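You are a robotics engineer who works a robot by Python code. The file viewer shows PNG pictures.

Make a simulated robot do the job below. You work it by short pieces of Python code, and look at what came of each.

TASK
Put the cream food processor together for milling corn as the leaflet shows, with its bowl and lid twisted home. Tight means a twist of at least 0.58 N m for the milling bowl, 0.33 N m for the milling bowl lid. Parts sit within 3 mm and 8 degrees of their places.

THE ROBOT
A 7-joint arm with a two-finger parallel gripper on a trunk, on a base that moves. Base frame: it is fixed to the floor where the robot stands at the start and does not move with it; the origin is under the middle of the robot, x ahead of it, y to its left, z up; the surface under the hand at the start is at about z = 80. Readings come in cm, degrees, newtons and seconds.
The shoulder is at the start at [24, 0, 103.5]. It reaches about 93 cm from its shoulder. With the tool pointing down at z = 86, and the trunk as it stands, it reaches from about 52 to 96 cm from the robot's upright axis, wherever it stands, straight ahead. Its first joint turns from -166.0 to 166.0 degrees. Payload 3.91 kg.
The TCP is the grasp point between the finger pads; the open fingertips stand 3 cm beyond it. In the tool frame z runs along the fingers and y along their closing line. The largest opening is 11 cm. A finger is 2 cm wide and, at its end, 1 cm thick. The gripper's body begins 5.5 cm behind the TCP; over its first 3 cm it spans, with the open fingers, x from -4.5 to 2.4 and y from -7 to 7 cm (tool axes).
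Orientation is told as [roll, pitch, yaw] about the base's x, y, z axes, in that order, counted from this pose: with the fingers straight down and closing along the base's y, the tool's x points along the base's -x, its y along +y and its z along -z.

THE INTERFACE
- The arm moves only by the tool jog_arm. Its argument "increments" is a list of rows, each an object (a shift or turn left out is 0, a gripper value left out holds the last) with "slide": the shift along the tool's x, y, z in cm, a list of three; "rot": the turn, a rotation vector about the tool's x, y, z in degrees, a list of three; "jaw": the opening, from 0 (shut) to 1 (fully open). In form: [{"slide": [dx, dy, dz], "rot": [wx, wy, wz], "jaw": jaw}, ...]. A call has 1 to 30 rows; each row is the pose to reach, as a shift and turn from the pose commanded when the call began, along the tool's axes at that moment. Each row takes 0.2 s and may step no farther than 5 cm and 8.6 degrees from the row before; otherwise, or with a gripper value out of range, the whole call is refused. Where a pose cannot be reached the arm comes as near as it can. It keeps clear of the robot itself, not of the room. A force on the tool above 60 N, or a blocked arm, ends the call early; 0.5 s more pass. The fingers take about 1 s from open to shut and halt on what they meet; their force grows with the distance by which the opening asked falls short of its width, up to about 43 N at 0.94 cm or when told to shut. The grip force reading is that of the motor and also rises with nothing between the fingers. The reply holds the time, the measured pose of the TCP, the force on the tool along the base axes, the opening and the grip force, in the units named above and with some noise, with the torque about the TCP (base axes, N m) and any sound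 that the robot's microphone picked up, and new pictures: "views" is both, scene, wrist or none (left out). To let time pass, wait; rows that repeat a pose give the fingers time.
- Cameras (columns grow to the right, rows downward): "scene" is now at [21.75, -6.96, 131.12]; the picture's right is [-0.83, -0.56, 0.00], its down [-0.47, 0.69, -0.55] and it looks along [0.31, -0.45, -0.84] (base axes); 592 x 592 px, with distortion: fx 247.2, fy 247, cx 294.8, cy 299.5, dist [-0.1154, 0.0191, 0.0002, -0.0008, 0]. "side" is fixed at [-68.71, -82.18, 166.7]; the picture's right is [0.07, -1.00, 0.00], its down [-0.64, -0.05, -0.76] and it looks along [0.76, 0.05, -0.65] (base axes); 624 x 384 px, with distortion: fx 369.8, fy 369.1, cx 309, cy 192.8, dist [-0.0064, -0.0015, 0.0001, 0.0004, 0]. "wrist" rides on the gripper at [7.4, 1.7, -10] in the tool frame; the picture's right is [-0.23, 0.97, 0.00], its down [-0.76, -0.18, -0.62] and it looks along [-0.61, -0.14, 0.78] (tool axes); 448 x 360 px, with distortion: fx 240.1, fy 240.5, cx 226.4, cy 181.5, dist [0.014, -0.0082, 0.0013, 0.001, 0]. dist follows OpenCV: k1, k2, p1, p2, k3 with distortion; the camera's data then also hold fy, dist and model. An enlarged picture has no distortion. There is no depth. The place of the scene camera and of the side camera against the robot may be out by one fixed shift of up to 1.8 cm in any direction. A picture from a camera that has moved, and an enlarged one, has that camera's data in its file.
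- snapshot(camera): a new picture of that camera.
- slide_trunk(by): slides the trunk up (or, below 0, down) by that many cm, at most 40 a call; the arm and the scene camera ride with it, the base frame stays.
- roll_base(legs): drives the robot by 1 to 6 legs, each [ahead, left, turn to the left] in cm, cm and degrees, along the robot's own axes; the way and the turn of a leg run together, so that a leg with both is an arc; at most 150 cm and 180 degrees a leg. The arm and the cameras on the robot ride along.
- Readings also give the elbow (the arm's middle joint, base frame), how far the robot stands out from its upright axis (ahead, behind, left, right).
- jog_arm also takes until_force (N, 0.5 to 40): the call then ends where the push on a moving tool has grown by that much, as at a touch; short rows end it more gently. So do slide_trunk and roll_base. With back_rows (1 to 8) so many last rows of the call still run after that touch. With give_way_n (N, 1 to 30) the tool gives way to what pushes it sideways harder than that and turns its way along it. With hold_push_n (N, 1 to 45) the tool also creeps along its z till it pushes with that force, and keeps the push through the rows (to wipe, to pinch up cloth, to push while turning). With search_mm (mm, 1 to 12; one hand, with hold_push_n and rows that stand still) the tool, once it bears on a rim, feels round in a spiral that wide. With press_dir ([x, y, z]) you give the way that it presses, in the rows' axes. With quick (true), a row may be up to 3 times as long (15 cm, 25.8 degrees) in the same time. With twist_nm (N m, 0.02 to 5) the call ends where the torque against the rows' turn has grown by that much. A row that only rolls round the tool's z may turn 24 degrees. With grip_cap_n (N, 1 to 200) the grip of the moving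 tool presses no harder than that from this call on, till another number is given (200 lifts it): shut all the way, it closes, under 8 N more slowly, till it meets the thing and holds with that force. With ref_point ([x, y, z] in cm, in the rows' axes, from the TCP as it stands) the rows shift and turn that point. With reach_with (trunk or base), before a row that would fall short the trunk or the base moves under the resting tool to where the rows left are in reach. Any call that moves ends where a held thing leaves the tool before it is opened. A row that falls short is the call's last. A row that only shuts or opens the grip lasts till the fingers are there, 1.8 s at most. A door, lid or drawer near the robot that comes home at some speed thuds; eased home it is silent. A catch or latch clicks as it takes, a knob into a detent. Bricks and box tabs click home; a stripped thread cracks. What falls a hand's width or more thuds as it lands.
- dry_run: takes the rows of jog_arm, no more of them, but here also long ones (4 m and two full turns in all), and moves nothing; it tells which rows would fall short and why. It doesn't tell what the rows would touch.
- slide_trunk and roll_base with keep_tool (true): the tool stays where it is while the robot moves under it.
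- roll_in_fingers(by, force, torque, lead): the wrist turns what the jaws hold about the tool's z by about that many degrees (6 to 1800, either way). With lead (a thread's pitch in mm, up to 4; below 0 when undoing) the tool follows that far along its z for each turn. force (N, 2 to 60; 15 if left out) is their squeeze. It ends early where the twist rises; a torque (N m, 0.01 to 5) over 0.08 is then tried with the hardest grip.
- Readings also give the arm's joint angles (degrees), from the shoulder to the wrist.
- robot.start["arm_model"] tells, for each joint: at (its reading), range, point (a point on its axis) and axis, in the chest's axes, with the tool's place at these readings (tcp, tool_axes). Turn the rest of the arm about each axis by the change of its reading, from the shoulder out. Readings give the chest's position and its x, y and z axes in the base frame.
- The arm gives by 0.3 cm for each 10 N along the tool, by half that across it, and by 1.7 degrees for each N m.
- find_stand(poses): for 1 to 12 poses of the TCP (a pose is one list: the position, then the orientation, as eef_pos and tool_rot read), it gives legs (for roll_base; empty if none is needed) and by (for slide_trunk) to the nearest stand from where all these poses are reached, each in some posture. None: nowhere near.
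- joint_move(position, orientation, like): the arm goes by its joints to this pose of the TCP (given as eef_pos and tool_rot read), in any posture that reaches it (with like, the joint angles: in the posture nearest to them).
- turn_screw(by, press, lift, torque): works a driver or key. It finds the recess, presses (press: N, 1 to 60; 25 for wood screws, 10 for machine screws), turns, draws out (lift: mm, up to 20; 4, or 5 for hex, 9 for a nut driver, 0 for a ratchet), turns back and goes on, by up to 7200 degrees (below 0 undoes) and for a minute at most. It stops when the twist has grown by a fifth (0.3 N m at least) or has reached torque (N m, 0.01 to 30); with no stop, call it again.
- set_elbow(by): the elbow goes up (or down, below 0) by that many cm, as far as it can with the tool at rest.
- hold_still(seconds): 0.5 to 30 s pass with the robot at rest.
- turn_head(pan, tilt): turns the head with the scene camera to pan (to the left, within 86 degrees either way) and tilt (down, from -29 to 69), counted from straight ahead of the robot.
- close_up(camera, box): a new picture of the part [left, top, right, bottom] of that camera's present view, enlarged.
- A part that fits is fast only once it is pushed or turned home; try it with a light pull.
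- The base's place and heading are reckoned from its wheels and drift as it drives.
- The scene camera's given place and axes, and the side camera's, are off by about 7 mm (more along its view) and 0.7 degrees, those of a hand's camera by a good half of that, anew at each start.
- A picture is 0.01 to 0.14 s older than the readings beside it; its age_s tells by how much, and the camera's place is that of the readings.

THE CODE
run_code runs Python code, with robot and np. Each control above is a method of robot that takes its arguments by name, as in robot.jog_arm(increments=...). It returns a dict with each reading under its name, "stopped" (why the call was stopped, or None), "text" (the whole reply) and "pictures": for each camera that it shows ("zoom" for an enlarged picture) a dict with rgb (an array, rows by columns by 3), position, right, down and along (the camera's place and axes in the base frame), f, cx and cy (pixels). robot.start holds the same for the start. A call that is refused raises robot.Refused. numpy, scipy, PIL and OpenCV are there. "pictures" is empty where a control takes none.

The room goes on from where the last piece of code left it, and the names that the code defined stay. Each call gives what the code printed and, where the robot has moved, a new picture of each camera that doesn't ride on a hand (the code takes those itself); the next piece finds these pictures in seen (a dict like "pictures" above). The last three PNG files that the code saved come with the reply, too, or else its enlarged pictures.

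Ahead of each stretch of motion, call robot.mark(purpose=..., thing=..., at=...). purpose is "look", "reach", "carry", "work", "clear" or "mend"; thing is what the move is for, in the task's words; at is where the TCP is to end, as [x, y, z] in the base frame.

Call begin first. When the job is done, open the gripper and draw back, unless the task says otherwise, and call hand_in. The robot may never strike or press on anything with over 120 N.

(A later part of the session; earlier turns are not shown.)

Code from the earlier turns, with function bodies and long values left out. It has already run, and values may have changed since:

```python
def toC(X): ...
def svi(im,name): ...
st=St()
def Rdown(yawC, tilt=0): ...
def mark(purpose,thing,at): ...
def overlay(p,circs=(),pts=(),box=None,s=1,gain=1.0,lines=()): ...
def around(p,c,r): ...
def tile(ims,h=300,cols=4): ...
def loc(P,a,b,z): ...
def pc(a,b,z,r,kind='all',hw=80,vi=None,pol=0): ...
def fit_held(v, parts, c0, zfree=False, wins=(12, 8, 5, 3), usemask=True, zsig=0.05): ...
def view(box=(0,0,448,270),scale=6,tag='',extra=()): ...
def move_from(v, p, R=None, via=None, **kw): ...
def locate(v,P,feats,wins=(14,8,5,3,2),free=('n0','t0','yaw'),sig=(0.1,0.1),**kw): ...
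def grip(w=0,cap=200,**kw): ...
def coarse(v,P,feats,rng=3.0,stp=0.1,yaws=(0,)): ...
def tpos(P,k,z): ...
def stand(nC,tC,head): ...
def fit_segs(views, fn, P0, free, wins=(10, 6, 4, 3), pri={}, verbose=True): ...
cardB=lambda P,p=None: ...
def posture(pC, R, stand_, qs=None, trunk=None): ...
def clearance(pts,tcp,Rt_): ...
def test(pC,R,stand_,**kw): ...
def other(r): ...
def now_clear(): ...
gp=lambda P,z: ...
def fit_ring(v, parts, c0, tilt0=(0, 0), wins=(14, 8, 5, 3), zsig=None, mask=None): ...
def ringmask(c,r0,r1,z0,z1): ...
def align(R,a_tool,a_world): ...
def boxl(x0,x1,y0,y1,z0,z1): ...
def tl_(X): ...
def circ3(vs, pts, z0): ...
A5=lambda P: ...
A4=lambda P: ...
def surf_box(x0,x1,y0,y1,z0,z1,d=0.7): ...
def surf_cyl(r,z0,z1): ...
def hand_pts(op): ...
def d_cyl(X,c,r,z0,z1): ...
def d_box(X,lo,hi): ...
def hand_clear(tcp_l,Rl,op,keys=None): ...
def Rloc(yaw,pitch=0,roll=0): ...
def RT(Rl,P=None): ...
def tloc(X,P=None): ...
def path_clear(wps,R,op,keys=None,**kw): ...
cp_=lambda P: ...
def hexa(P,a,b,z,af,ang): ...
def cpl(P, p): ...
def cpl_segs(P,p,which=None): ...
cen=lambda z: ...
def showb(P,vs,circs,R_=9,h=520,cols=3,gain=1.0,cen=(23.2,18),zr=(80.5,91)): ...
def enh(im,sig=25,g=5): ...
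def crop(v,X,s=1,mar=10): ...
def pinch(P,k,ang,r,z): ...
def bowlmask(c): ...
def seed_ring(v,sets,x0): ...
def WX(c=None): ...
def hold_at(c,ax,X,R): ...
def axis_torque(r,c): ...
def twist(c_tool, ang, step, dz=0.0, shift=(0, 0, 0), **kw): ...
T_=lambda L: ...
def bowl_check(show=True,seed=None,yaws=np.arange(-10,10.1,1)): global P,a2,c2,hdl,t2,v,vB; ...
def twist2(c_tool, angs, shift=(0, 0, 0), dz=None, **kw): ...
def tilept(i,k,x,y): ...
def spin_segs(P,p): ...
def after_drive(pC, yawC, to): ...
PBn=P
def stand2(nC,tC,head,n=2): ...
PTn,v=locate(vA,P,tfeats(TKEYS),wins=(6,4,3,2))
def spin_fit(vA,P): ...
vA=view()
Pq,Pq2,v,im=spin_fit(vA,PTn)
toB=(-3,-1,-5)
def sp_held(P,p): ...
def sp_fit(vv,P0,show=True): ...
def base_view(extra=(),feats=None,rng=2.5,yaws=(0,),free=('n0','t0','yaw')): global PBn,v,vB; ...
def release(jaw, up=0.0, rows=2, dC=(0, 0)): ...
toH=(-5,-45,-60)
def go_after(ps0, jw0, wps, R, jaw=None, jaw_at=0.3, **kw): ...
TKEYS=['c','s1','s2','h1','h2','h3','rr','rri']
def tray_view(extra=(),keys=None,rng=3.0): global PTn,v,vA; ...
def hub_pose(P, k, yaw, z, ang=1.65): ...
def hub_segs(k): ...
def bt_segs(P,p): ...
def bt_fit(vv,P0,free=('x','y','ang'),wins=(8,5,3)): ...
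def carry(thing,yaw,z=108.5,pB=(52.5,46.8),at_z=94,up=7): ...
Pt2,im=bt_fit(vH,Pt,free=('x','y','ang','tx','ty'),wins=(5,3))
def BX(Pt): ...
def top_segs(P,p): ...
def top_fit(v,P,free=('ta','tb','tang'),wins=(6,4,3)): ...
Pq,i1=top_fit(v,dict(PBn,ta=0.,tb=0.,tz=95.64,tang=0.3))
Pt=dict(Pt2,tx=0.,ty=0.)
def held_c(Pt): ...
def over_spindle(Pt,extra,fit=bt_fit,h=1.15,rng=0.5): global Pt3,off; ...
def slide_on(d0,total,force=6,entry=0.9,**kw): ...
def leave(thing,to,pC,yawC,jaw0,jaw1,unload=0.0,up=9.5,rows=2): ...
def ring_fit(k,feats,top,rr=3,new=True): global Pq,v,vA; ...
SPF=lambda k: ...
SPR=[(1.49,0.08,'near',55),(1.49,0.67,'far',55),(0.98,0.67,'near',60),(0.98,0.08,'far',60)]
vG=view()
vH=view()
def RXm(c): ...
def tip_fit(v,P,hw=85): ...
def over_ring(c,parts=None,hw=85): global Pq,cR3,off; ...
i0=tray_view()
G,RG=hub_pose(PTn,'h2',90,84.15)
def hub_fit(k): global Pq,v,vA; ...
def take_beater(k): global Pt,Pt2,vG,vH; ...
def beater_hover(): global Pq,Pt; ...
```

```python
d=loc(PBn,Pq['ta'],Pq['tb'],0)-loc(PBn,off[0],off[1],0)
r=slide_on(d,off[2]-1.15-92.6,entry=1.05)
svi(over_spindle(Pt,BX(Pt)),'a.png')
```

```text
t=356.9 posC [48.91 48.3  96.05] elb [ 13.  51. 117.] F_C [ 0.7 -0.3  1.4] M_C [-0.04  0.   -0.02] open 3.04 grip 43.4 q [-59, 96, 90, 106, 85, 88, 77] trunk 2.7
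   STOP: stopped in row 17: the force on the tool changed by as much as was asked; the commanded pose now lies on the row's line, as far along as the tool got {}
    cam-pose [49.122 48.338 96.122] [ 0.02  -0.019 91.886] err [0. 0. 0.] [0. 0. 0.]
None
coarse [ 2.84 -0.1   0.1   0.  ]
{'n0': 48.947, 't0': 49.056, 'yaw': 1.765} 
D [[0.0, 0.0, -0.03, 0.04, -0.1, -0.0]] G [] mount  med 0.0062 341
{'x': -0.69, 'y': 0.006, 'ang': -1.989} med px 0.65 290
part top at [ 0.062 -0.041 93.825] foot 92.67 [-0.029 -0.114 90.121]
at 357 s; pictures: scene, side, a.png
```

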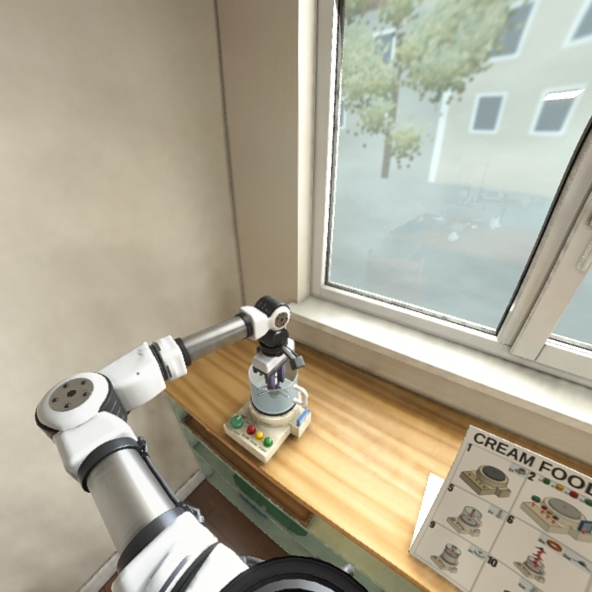

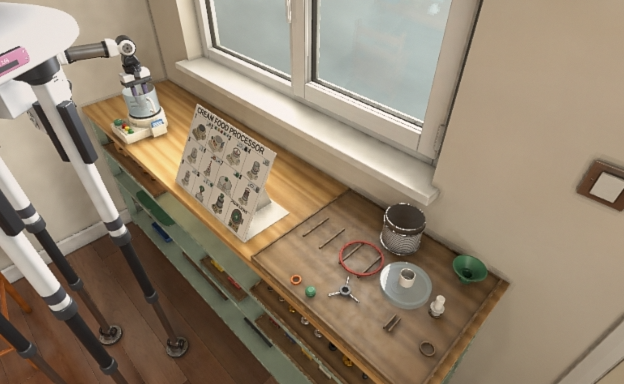

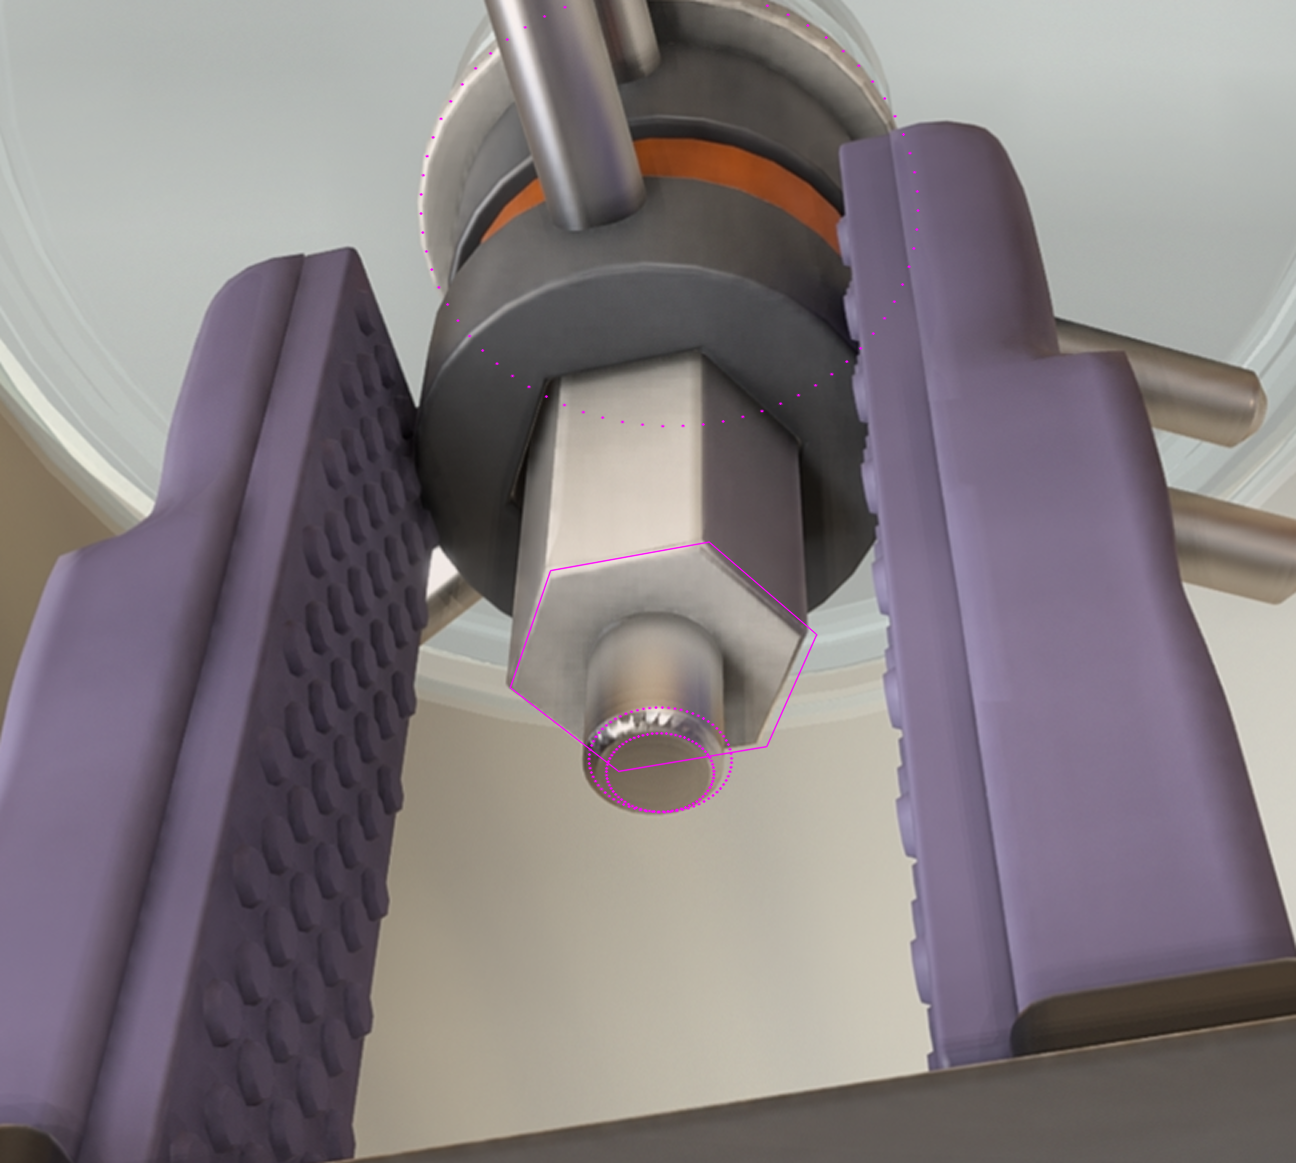

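```python
toS=(-7,-39,-65)
test([44.9,-60.5,84.1],Rdown(31),toS,qs=np.array([-65,92,98,115,90,82,70.]))
leave('beater',toS,[47.0,-60,112.5],32,4.2,4.2,up=8)
mark('reach','spacer',tpos(PTn,'s2',84.05))
r=stand(*toS)
i0=tray_view()
RG=RT(Rloc(31.5));G=tpos(PTn,'s2',84.05)
r=move_from(v,G+[0,0,1.7],RG,via=[G+[0,0,9]],step=3.8);now_clear()
svi(i0,'a.png');svi(ring_fit('s2',SPF('s2'),81.5,rr=2.6),'b.png')
```

```text
(-7, -39, -65) q [-69, 89, 107, 136, 103, 79, 57] err 0.00 elbow [ 43. -25. 112.] {'upper': 9.4, 'fore': 8.1, 'hand': 14.1, 'cam': 23.3}
t=359.6 posC [ 38.86  37.69 112.58] elb [  5.  49. 126.] F_C [0.5 0.5 0.5] M_C [ 0.01  0.01 -0.03] open 4.24 grip 0.1 q [-72, 107, 66, 126, 62, 98, 65] trunk 2.7
    cam-pose [ 38.983  37.835 112.604] [-0.123 -0.154 91.825] err [-0.159  0.098  0.104] [ 0.04 -0.19  0.13]
swing: max n 57.7, nearest to leaflet top 1.0, end [ 47.1 -59.7]
peak n 0.5
t=363.0 posC [ 44.1  -57.63 112.48] elb [ 36. -23. 126.] F_C [ 0.7 -0.7  0.1] M_C [ 0.01 -0.01 -0.05] open 4.24 grip 0.0 q [-72, 107, 66, 126, 62, 98, 65] trunk 2.7
    cam-pose [ 44.235 -57.532 112.547] [ 0.041 -0.222 32.698] err [0.003 0.186 0.104] [-0.15 -0.13  0.13]
baseC [-10.462 -37.86 ] -63.8
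coarse [4.26 0.1  0.2  0.  ]
{'n0': 51.638, 't0': -69.866, 'yaw': 0.627} 
D [[0.0, -0.0, 0.08, 0.07, 0.11, -0.0]] G [] mount  med 0.0058 420
t=365.6 posC [ 41.5  -58.46  85.73] elb [ 39. -23. 114.] F_C [-0.5 -0.   0.3] M_C [ 0.    0.   -0.01] open 4.24 grip 0.1 q [-68, 91, 105, 137, 100, 79, 56] trunk 2.7
    cam-pose [ 41.494 -58.369  85.745] [ 0.013 -0.12  32.282] err [0.03  0.247 0.148] [-0.08 -0.14  0.28]
clear {'upper': 10.4, 'fore': 9.0, 'hand': 14.3, 'cam': 23.8}
coarse [ 4.53 -0.06 -0.06  0.  ]
{'n0': 51.595, 't0': -69.93} 
D [[0.0, -0.0, 0.01, 0.0, 0.0, 0.0]] G [] mount  med 0.0049 320
tcp from part [ 0.125  0.129 85.749]
at 366 s; pictures: scene, side, a.png, b.png
```

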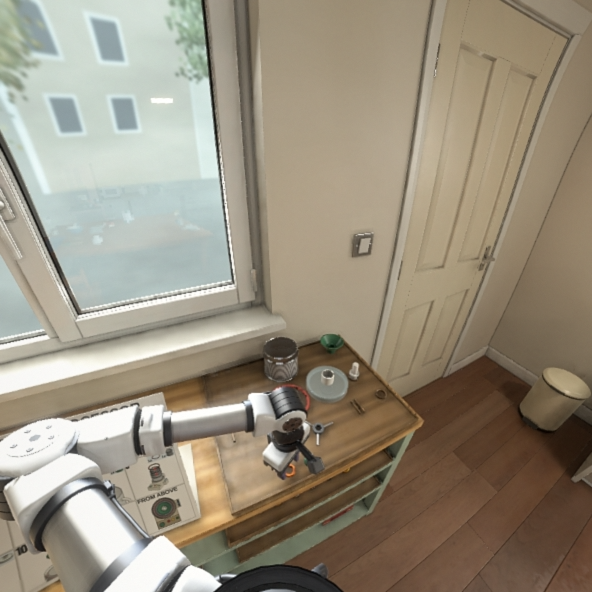

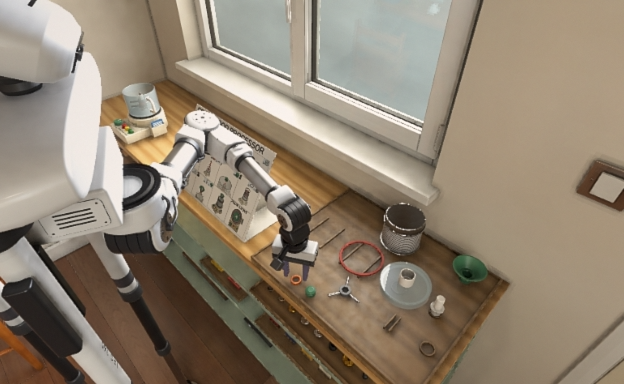

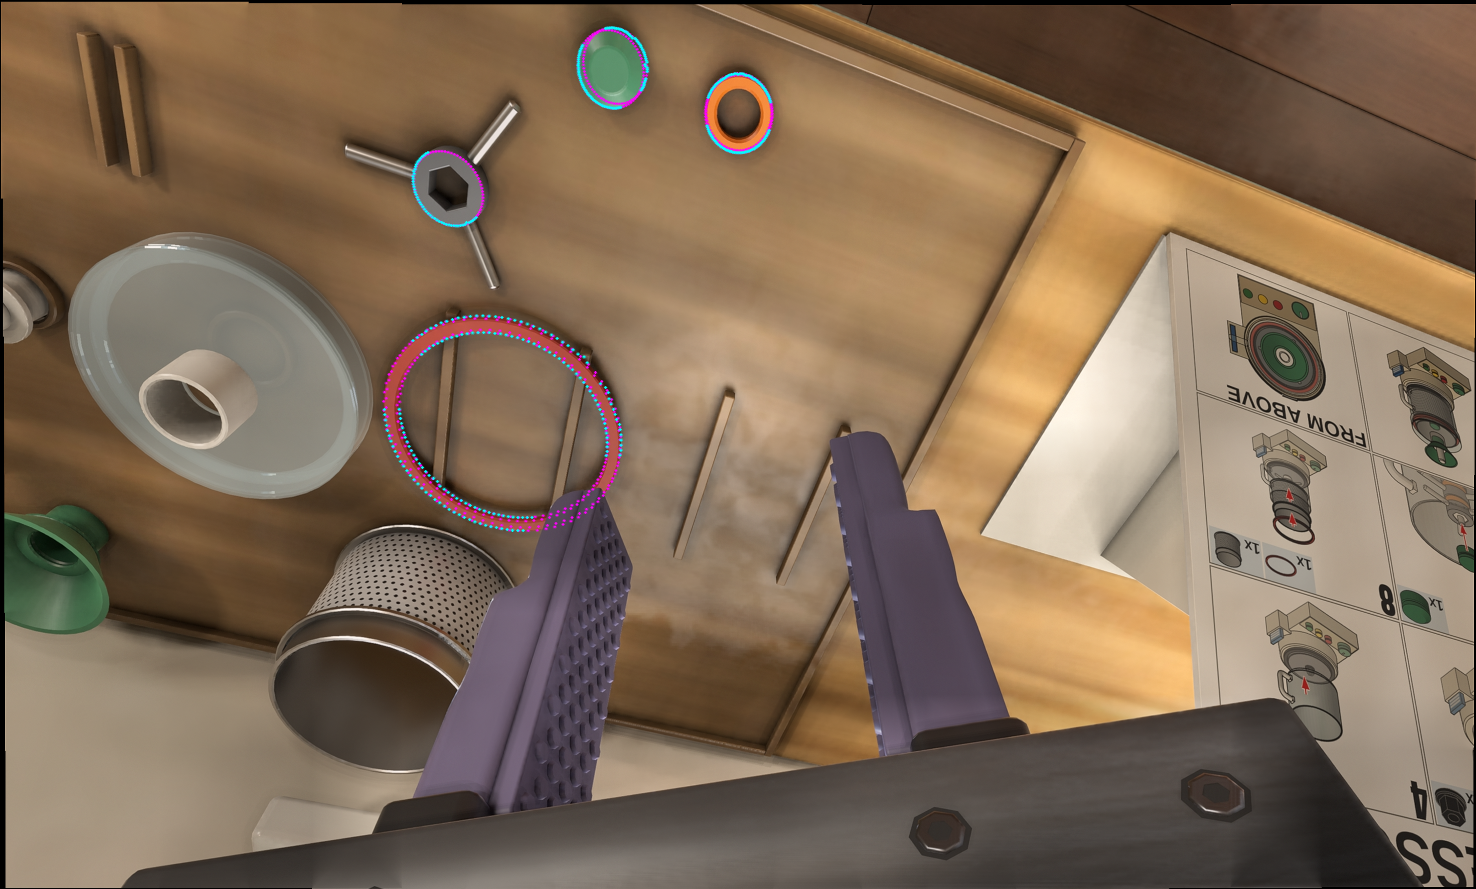

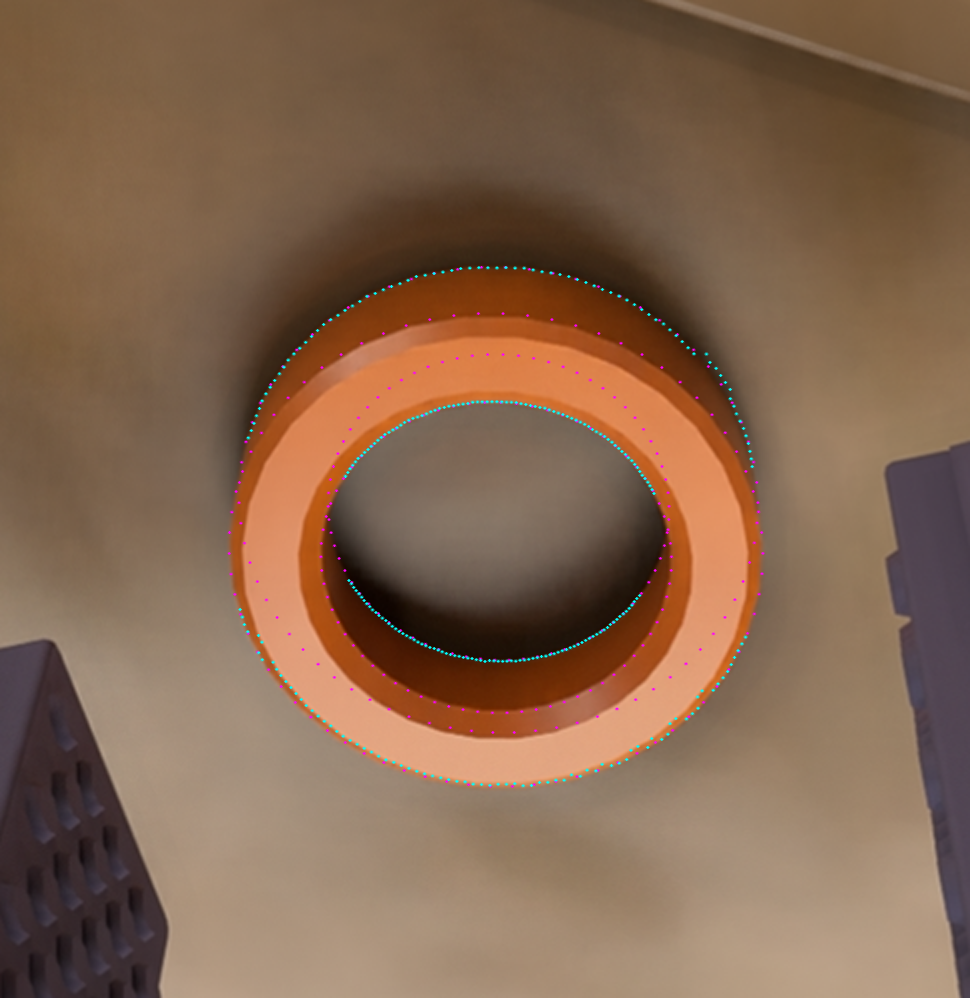

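```python
r=move_from(v,tpos(Pq,'s2',84.03),RG,step=1.0,jaw=3.7)
r=grip(0,200)
if 2.8<st.open<3.0:
    TKEYS.remove('s2');carry('spacer',90,at_z=97)
vH=view();cR2,i1=fit_held(vH,SPR,[-0.05,0,3.28],zfree=True,wins=(8,5,3),usemask=False);svi(i1,'a.png')
```

```text
t=366.7 posC [ 41.43 -58.49  84.  ] elb [ 40. -24. 113.] F_C [-0.3 -0.3  0.1] M_C [-0.   -0.04 -0.01] open 3.62 grip 0.0 q [-67, 90, 108, 136, 103, 78, 55] trunk 2.7
    cam-pose [ 41.446 -58.543  84.004] [ 0.137 -0.141 32.297] err [0.107 0.202 0.126] [ 0.03 -0.3   0.45]
t=367.5 posC [ 41.43 -58.49  84.  ] elb [ 40. -24. 113.] F_C [-0.2  0.7  0.6] M_C [0.   0.03 0.02] open 2.83 grip 43.1 q [-67, 90, 108, 136, 103, 78, 56] trunk 2.7
     {'mean force': [0.05, 0.1, 0.07]}
    cam-pose [ 41.532 -58.499  84.158] [ 0.195 -0.11  31.84 ] err [0.193 0.245 0.28 ] [ 0.09 -0.28 -0.01]
t=369.9 posC [ 59.29 -60.39 108.87] elb [ 42. -29. 124.] F_C [-0.  -0.1  0.2] M_C [ 0.   -0.05  0.05] open 2.83 grip 42.9 q [-58, 105, 80, 100, 73, 97, 82] trunk 2.7
    cam-pose [ 59.331 -60.276 108.846] [-0.052 -0.115 32.329] err [0.126 0.254 0.346] [-0.07 -0.11 -0.01]
swing: max n 72.4, nearest to leaflet top 10.9, end [52.  47.4]
held [ 0.062 -0.     3.262] med 0.0028 [60, 60, 60, 60]
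at 370 s; pictures: scene, side, a.png
```

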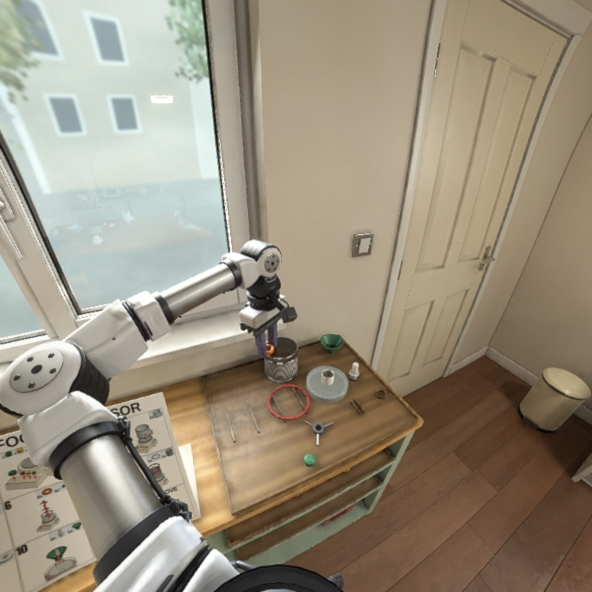

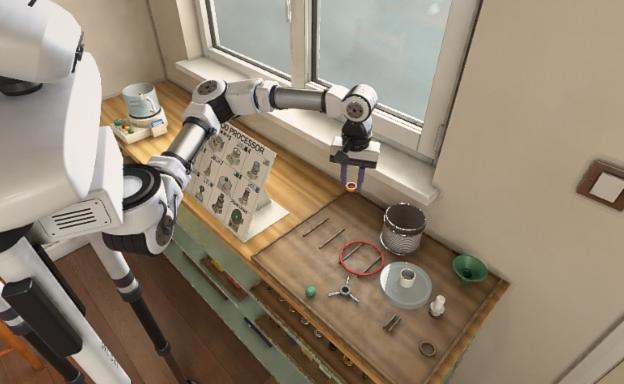

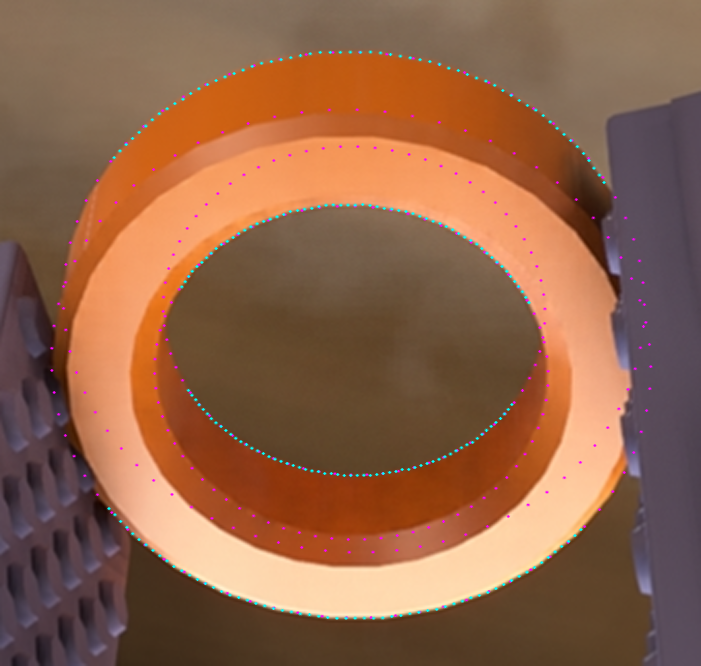

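```python
r=stand(*toB)
i0=base_view(RXm(cR2),yaws=(-0.7,0,0.7))
RB=RT(Rloc(90),PBn);tp=loc(PBn,0,0,96.15)-RB@cR2
r=move_from(v,tp,RB,via=[tp+[0,0,4]],step=3.0)
svi(over_ring(cR2),'a.png')
```

```text
peak n 0.4
t=373.6 posC [ 50.02  48.42 108.74] elb [ 14.  50. 124.] F_C [-0.5 -0.9  0.5] M_C [0.04 0.02 0.  ] open 2.83 grip 43.3 q [-58, 105, 80, 100, 73, 97, 81] trunk 2.7
    cam-pose [ 50.134  48.507 108.867] [ 0.054 -0.218 90.386] err [-0.149  0.241  0.347] [ 0.05 -0.12 -0.01]
baseC [-6.151  1.094] -5.8
coarse [ 3.59 -0.6   0.1   0.  ]
{'n0': 48.422, 't0': 49.205, 'yaw': 1.966} 
D [[0.0, 0.0, -0.04, -0.09, -0.11, -0.0]] G [] mount  med 0.008 395
t=375.1 posC [48.34 49.41 99.28] elb [ 12.  51. 119.] F_C [ 0.1 -0.4  0.6] M_C [ 0.02 -0.01 -0.01] open 2.83 grip 42.9 q [-62, 98, 88, 106, 81, 90, 80] trunk 2.7
    cam-pose [48.339 49.446 99.319] [ 0.106  0.061 92.06 ] err [-0.274  0.385  0.165] [-0.01 -0.11  0.09]
coarse [ 3.15 -0.1  -0.    0.  ]
{'n0': 48.347, 't0': 49.235, 'yaw': 1.987} 
D [[0.0, 0.0, 0.01, -0.01, -0.04, -0.0]] G [] mount  med 0.0079 366
held [0.064 0.001 3.262] med 0.005 [60, 60, 57, 60]
foot at [-0.007  0.129 96.053] [ 0.069  0.039 90.073]
tip at 0.015 0.003
at 375 s; pictures: scene, side, a.png
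```

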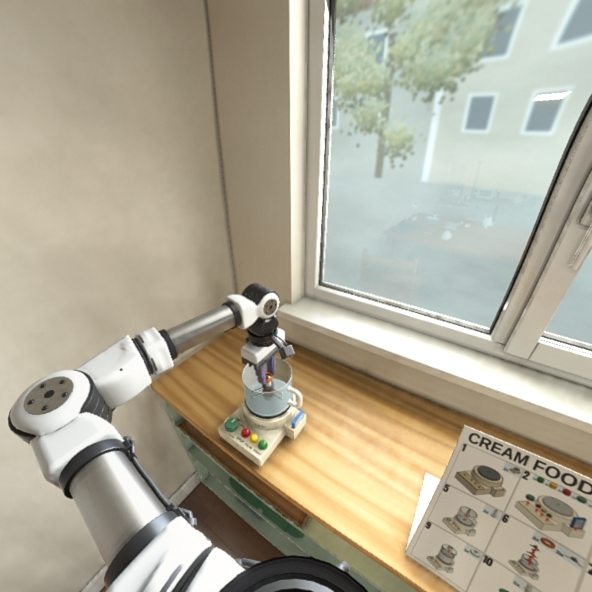

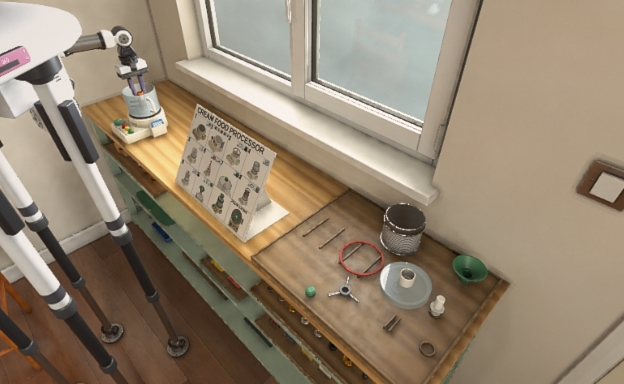

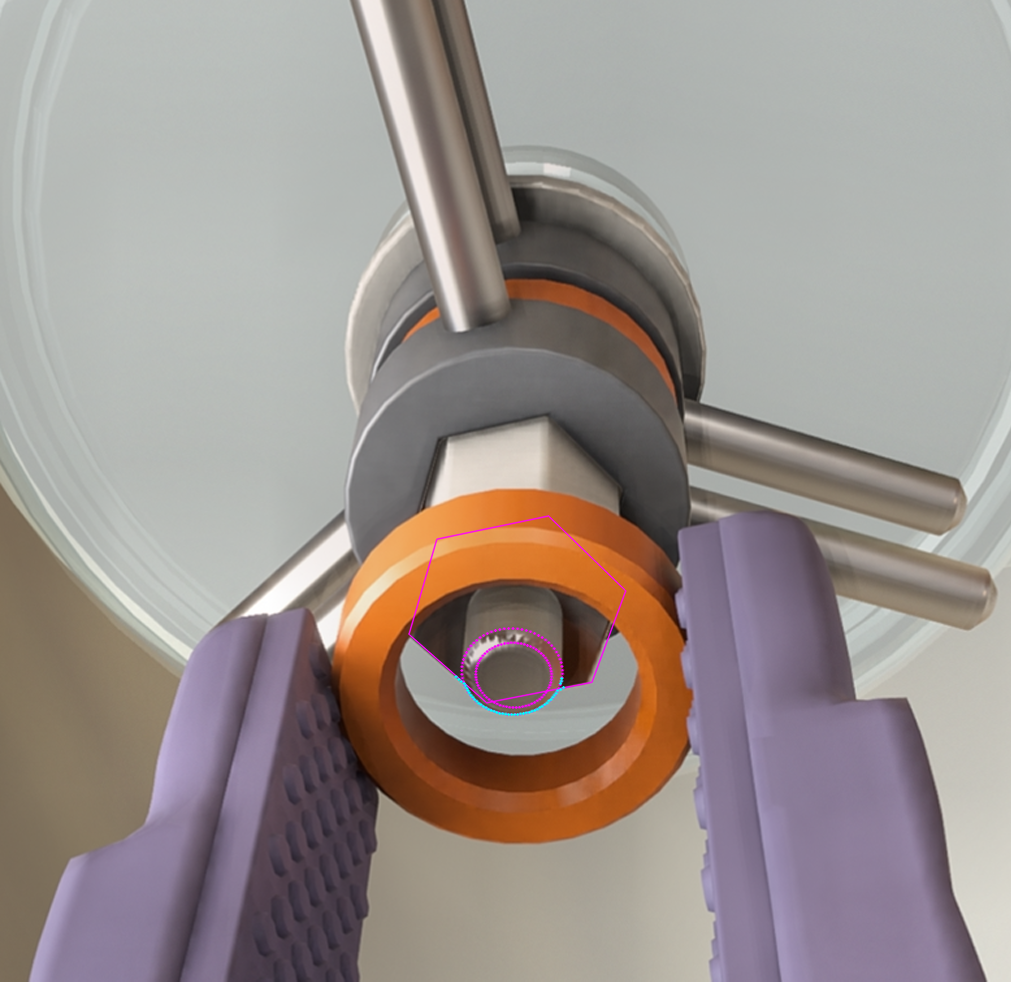

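```python
d=loc(PBn,Pq['ta'],Pq['tb'],0)-loc(PBn,off[0],off[1],0)
r=slide_on(d,off[2]-93.78,force=5)
svi(over_ring(cR2),'a.png')
```

```text
t=378.5 posC [48.37 49.18 97.21] elb [ 12.  51. 118.] F_C [ 0.5 -0.1  0.8] M_C [ 0.01 -0.01 -0.01] open 2.83 grip 42.9 q [-61, 97, 90, 106, 83, 88, 79] trunk 2.7
   STOP: stopped in row 15: the force on the tool changed by as much as was asked; the commanded pose now lies on the row's line, as far along as the tool got {}
    cam-pose [48.456 49.211 97.218] [ 0.146 -0.021 91.978] err [0. 0. 0.] [0. 0. 0.]
None
coarse [ 2.93 -0.   -0.1   0.  ]
{'n0': 48.347, 't0': 49.155, 'yaw': 1.884} 
D [[0.0, 0.0, -0.08, 0.0, -0.07, 0.0]] G [] mount  med 0.007 342
held [0.068 0.002 3.262] med 0.0056 [60, 42, 60, 44]
foot at [ 0.067 -0.024 93.875] [ 0.095 -0.064 90.094]
tip at 0.007 -0.012
at 379 s; pictures: scene, side, a.png
```

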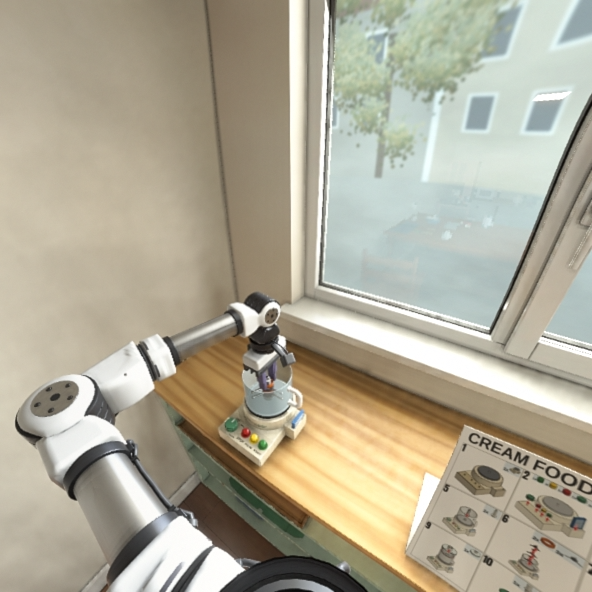

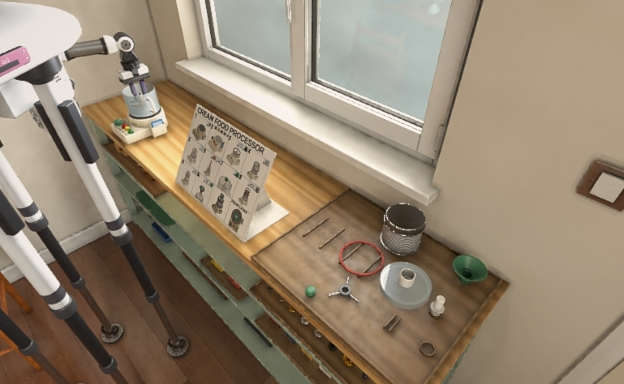

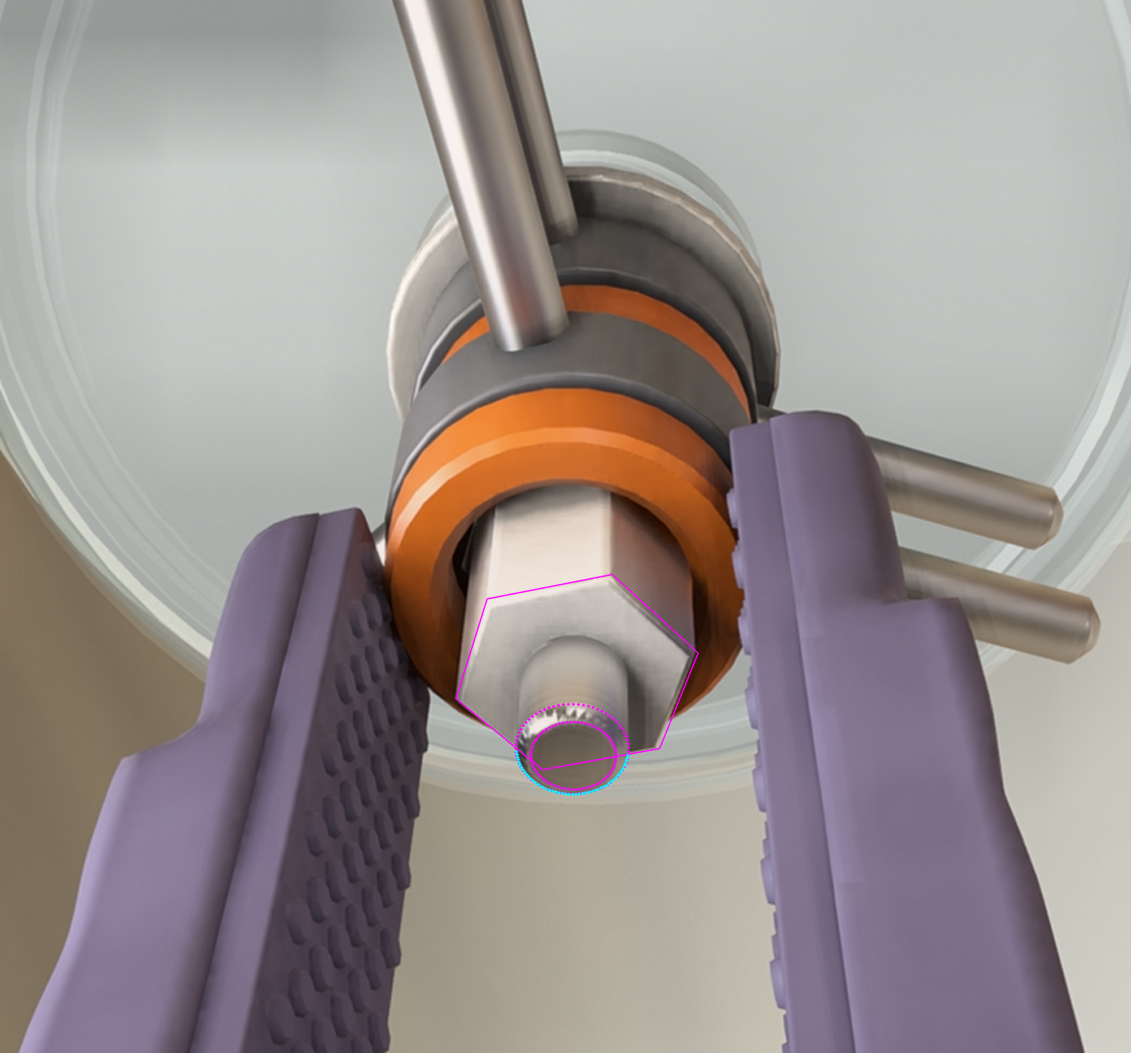

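```python
toH3=(-5,-40,-69)
test([52.1,-72.9,84.1],Rdown(91),toH3,qs=np.array([-60,92,98,115,90,82,10.]))
leave('spacer',toH3,[52.5,-73.5,112.5],92,4.0,4.6,up=7)
mark('reach','beater',tpos(PTn,'h3',84.15))
r=stand(*toH3)
i0=tray_view();svi(i0,'a.png')
G,RG=hub_pose(PTn,'h3',90,84.15)
r=move_from(v,G+[0,0,1.9],RG,via=[G+[0,0,9]],step=3.8);now_clear()
svi(hub_fit('h3'),'b.png')
```

```text
(-5, -40, -69) q [-54, 88, 104, 118, 98, 79, -3] err 0.00 elbow [ 50. -38. 112.] {'upper': 3.3, 'fore': 3.9, 'hand': 26.3, 'cam': 38.3}
t=382.8 posC [ 49.59  37.58 112.57] elb [ 16.  49. 128.] F_C [0.7 0.2 0.2] M_C [ 0.01 -0.01  0.01] open 4.54 grip 0.1 q [-56, 111, 74, 111, 65, 96, 2] trunk 2.7
    cam-pose [ 49.558  37.53  112.599] [  0.101   0.06  154.307] err [-0.113  0.181  0.099] [-0.09  0.07 -0.27]
swing: max n 68.1, nearest to leaflet top 6.1, end [ 52.9 -72.9]
peak n 1.7
t=386.6 posC [ 49.71 -68.88 112.6 ] elb [ 44. -34. 128.] F_C [ 0.3 -0.6  0.7] M_C [-0.01  0.01  0.  ] open 4.54 grip 0.0 q [-56, 111, 74, 111, 65, 96, 2] trunk 2.7
    cam-pose [ 49.733 -68.804 112.705] [ 0.079  0.021 92.736] err [0.105 0.185 0.099] [ 0.02  0.12 -0.27]
baseC [ -8.919 -37.349] -67.7
coarse [ 4.43 -0.4   0.3   0.  ]
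{'n0': 51.245, 't0': -69.565, 'yaw': 0.912} 
D [[-0.0, -0.0, -0.06, 0.01, -0.03, -0.0]] G [] mount  med 0.005 350
t=388.9 posC [ 48.19 -70.89  86.08] elb [ 47. -36. 116.] F_C [ 0.2 -1.  -0.3] M_C [ 0.02 -0.01  0.  ] open 4.54 grip 0.0 q [-50, 94, 104, 119, 93, 75, -7] trunk 2.7
    cam-pose [ 48.264 -70.637  86.05 ] [ 0.035  0.072 92.711] err [ 0.006 -0.013 -0.006] [-0.01  0.16 -0.12]
clear {'upper': 4.9, 'fore': 5.6, 'hand': 26.9, 'cam': 39.0}
coarse [ 3.86  0.02 -0.14  0.  ]
{'n0': 51.236, 't0': -69.729} 
D [[0.0, -0.0, 0.0, 0.0, 0.0, -0.0]] G [] mount  med 0.0025 80
{'h3a': -2.922, 'h3b': -0.273, 'haf': 1.72, 'hang': 1.374} med px 0.3 88
tcp from part [-0.084 -0.683 86.063]
at 389 s; pictures: scene, side, a.png, b.png
```

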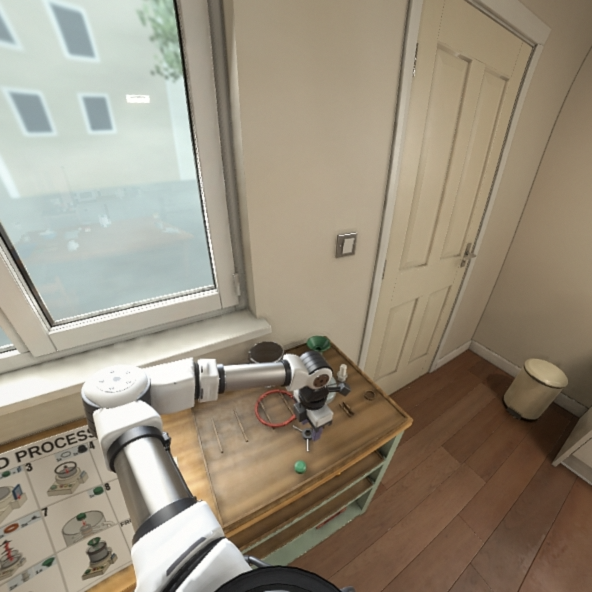

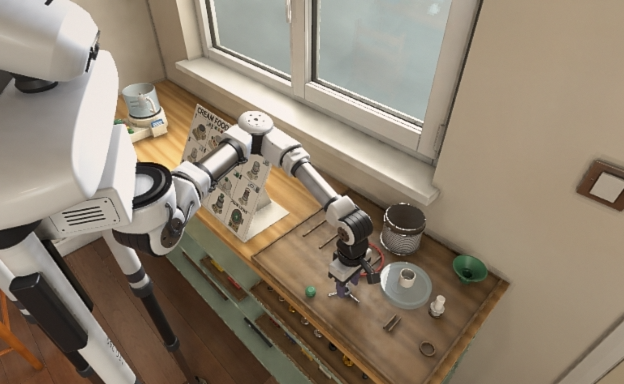

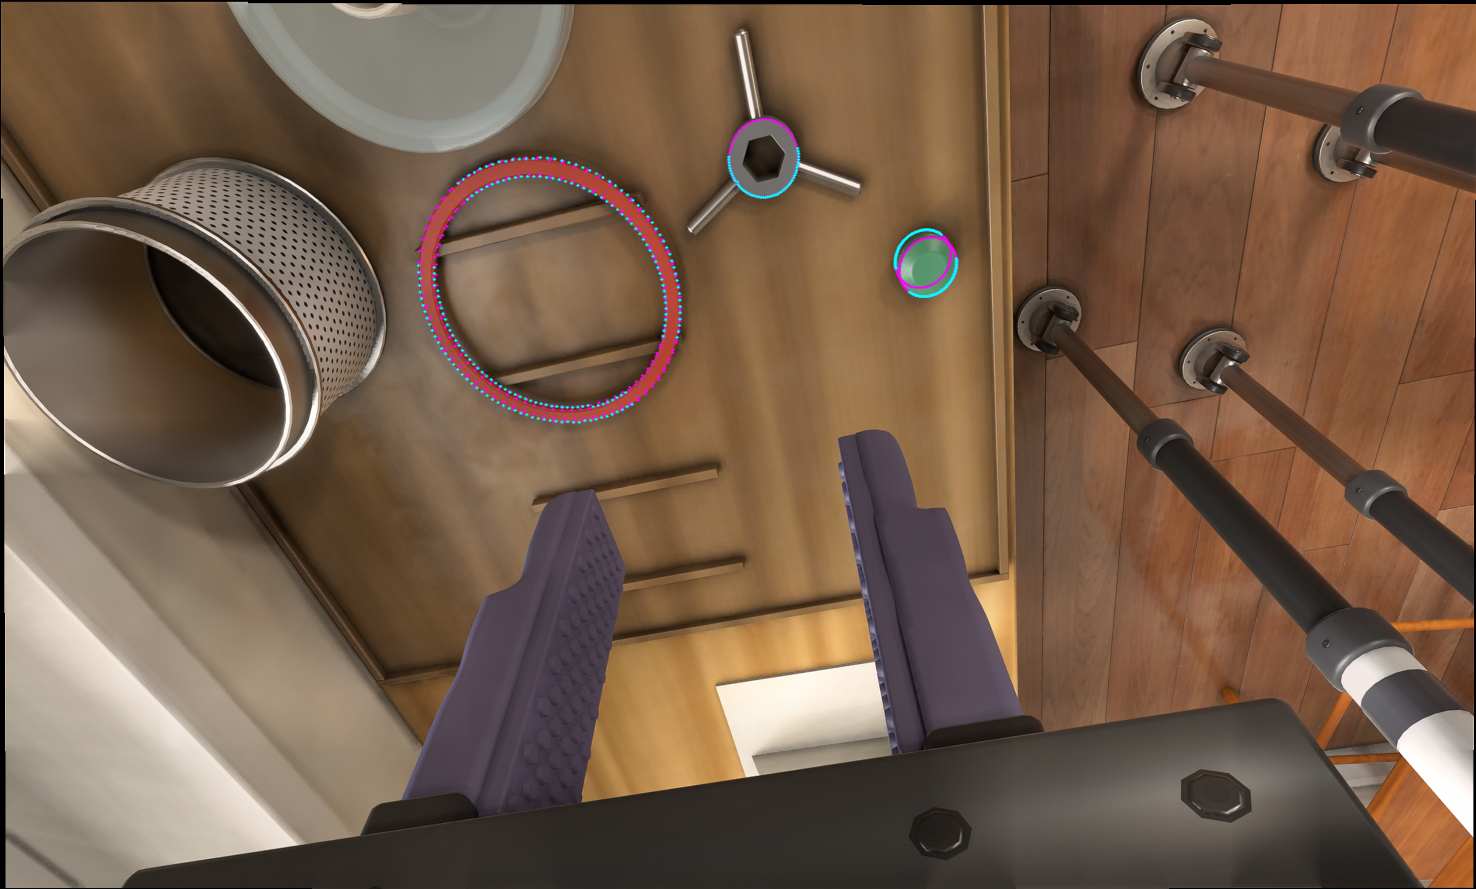

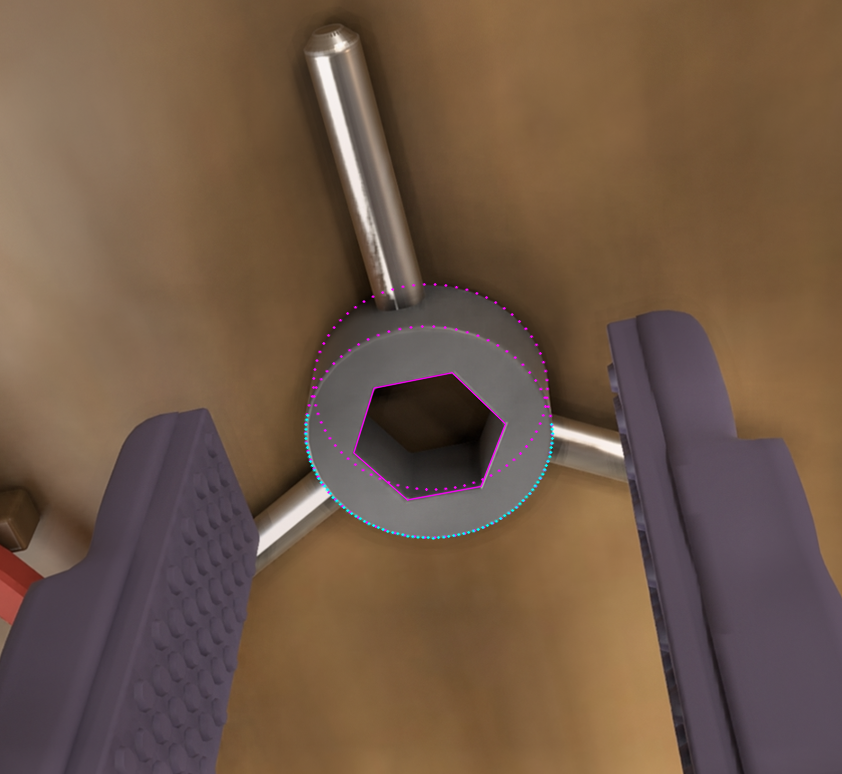

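```python
take_beater('h3');now_clear()
```

```text
t=390.0 posC [ 48.35 -70.58  84.17] elb [ 47. -36. 115.] F_C [ 0.5  0.2 -0.2] M_C [ 0.01 -0.01  0.  ] open 4.05 grip 0.0 q [-50, 93, 106, 118, 95, 74, -6] trunk 2.7
    cam-pose [ 48.413 -70.534  84.137] [ 0.123 -0.009 92.299] err [ 0.048 -0.012  0.025] [ 0.08  0.25 -0.1 ]
t=390.8 posC [ 48.36 -70.59  84.18] elb [ 47. -36. 115.] F_C [0.7 0.6 0.5] M_C [ 0.03 -0.03 -0.02] open 3.03 grip 42.7 q [-50, 93, 106, 118, 95, 74, -6] trunk 2.7
     {'mean force': [-0.09, 0.05, 0.05]}
    cam-pose [ 48.415 -70.533  84.138] [ 0.111 -0.014 92.302] err [ 0.049 -0.011  0.026] [ 0.07  0.24 -0.1 ]
[-0.501  0.051  2.225]
{'x': -0.525, 'y': 0.009, 'z': 2.264, 'ang': -0.2} med px 0.34 354
t=393.7 posC [ 59.1  -65.   108.42] elb [ 44. -32. 123.] F_C [-0.4  0.  -1.1] M_C [0.03 0.03 0.03] open 3.03 grip 43.2 q [-57, 104, 80, 100, 74, 97, 81] trunk 2.7
    cam-pose [ 59.248 -64.845 108.501] [-0.018  0.075 28.012] err [ 0.237 -0.073  0.001] [ 0.    0.08 -0.26]
swing: max n 74.1, nearest to leaflet top 12.2, end [51.7 47.7]
{'x': -0.514, 'y': 0.008, 'z': 2.244, 'ang': -0.455} med px 0.3 351
clear {'upper': 12.9, 'fore': 13.7, 'hand': 22.3, 'cam': 29.5}
at 394 s; pictures: scene, side, a.png
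```

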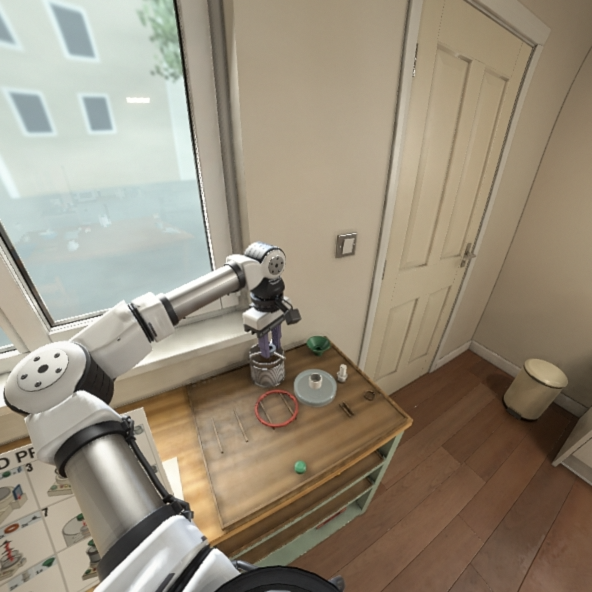

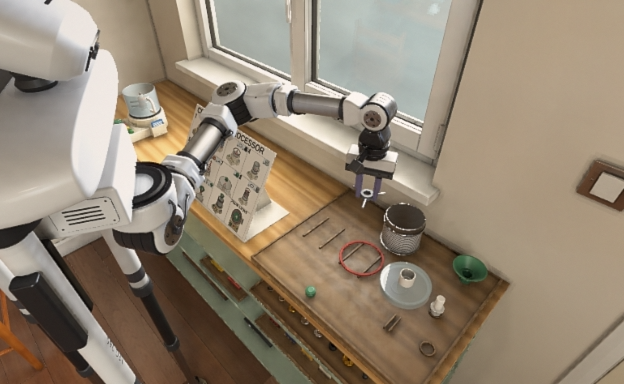

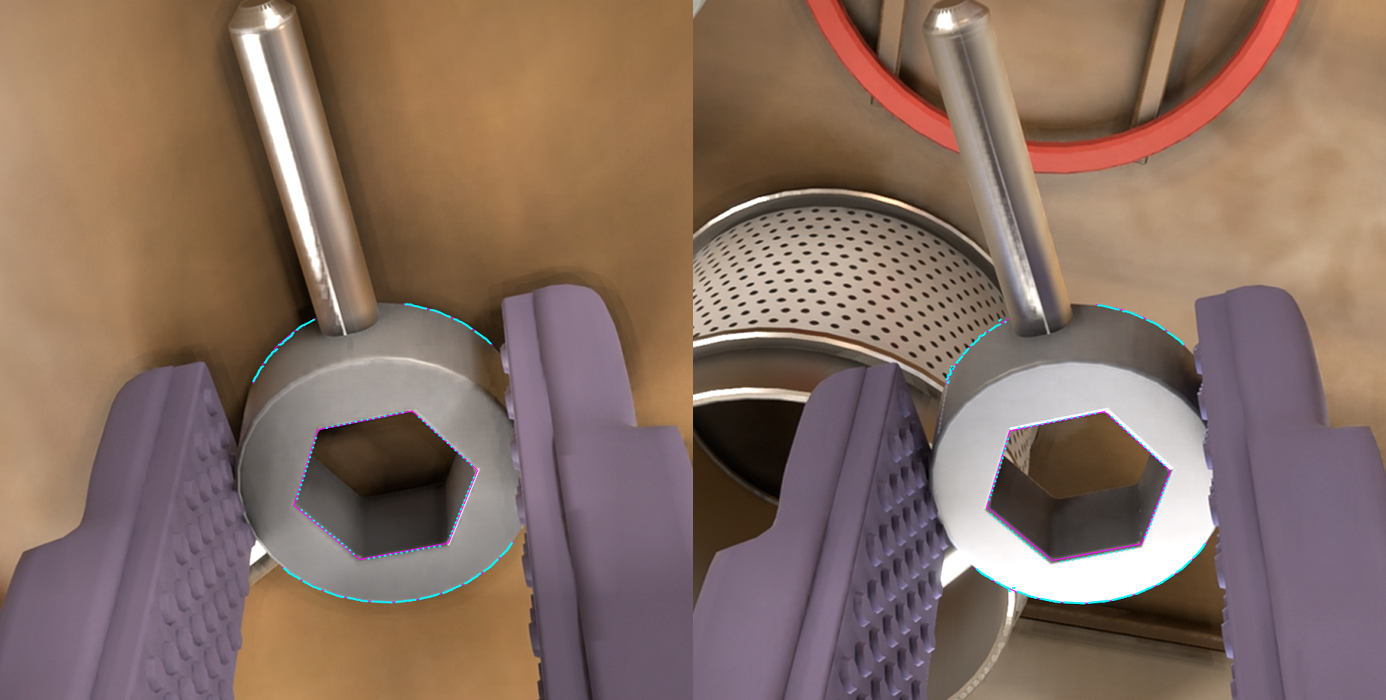

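```python
beater_hover()
```

```text
peak n 1.5
t=397.4 posC [ 50.41  47.11 108.43] elb [ 15.  49. 123.] F_C [-0.2 -0.7 -0.9] M_C [ 0.05 -0.01  0.05] open 3.03 grip 43.1 q [-57, 104, 80, 100, 74, 97, 81] trunk 2.6
    cam-pose [ 50.474  47.276 108.611] [ 0.121  0.122 89.863] err [0.176 0.175 0.   ] [-0.07  0.04 -0.26]
baseC [-6.418  1.002] -5.9
coarse [ 3.85 -0.4  -0.3  -0.7 ]
{'n0': 47.97, 't0': 48.934, 'yaw': 1.769} 
D [[0.0, -0.0, -0.06, -0.03, -0.12, -0.0]] G [] mount  med 0.0076 408
t=399.6 posC [48.05 48.33 99.62] elb [ 12.  50. 119.] F_C [ 0.3 -0.3  0.1] M_C [ 0.01  0.01 -0.02] open 3.03 grip 42.7 q [-62, 98, 87, 106, 81, 90, 79] trunk 2.6
    cam-pose [48.079 48.33  99.633] [ 0.046  0.045 92.033] err [ 0.235  0.016 -0.041] [-0.1  -0.03 -0.1 ]
coarse [ 3.33 -0.   -0.1   0.  ]
{'n0': 48.011, 't0': 48.837, 'yaw': 1.698} 
D [[0.0, -0.0, -0.1, 0.02, -0.05, 0.0]] G [] mount  med 0.0052 370
{'x': -0.507, 'y': 0.011, 'ang': 0.154} med px 0.31 353
part top at [ 0.027 -0.    97.284] foot 96.13 [ 0.022  0.001 90.335]
tip at 0.003 -0.002
at 400 s; pictures: scene, side, a.png
```

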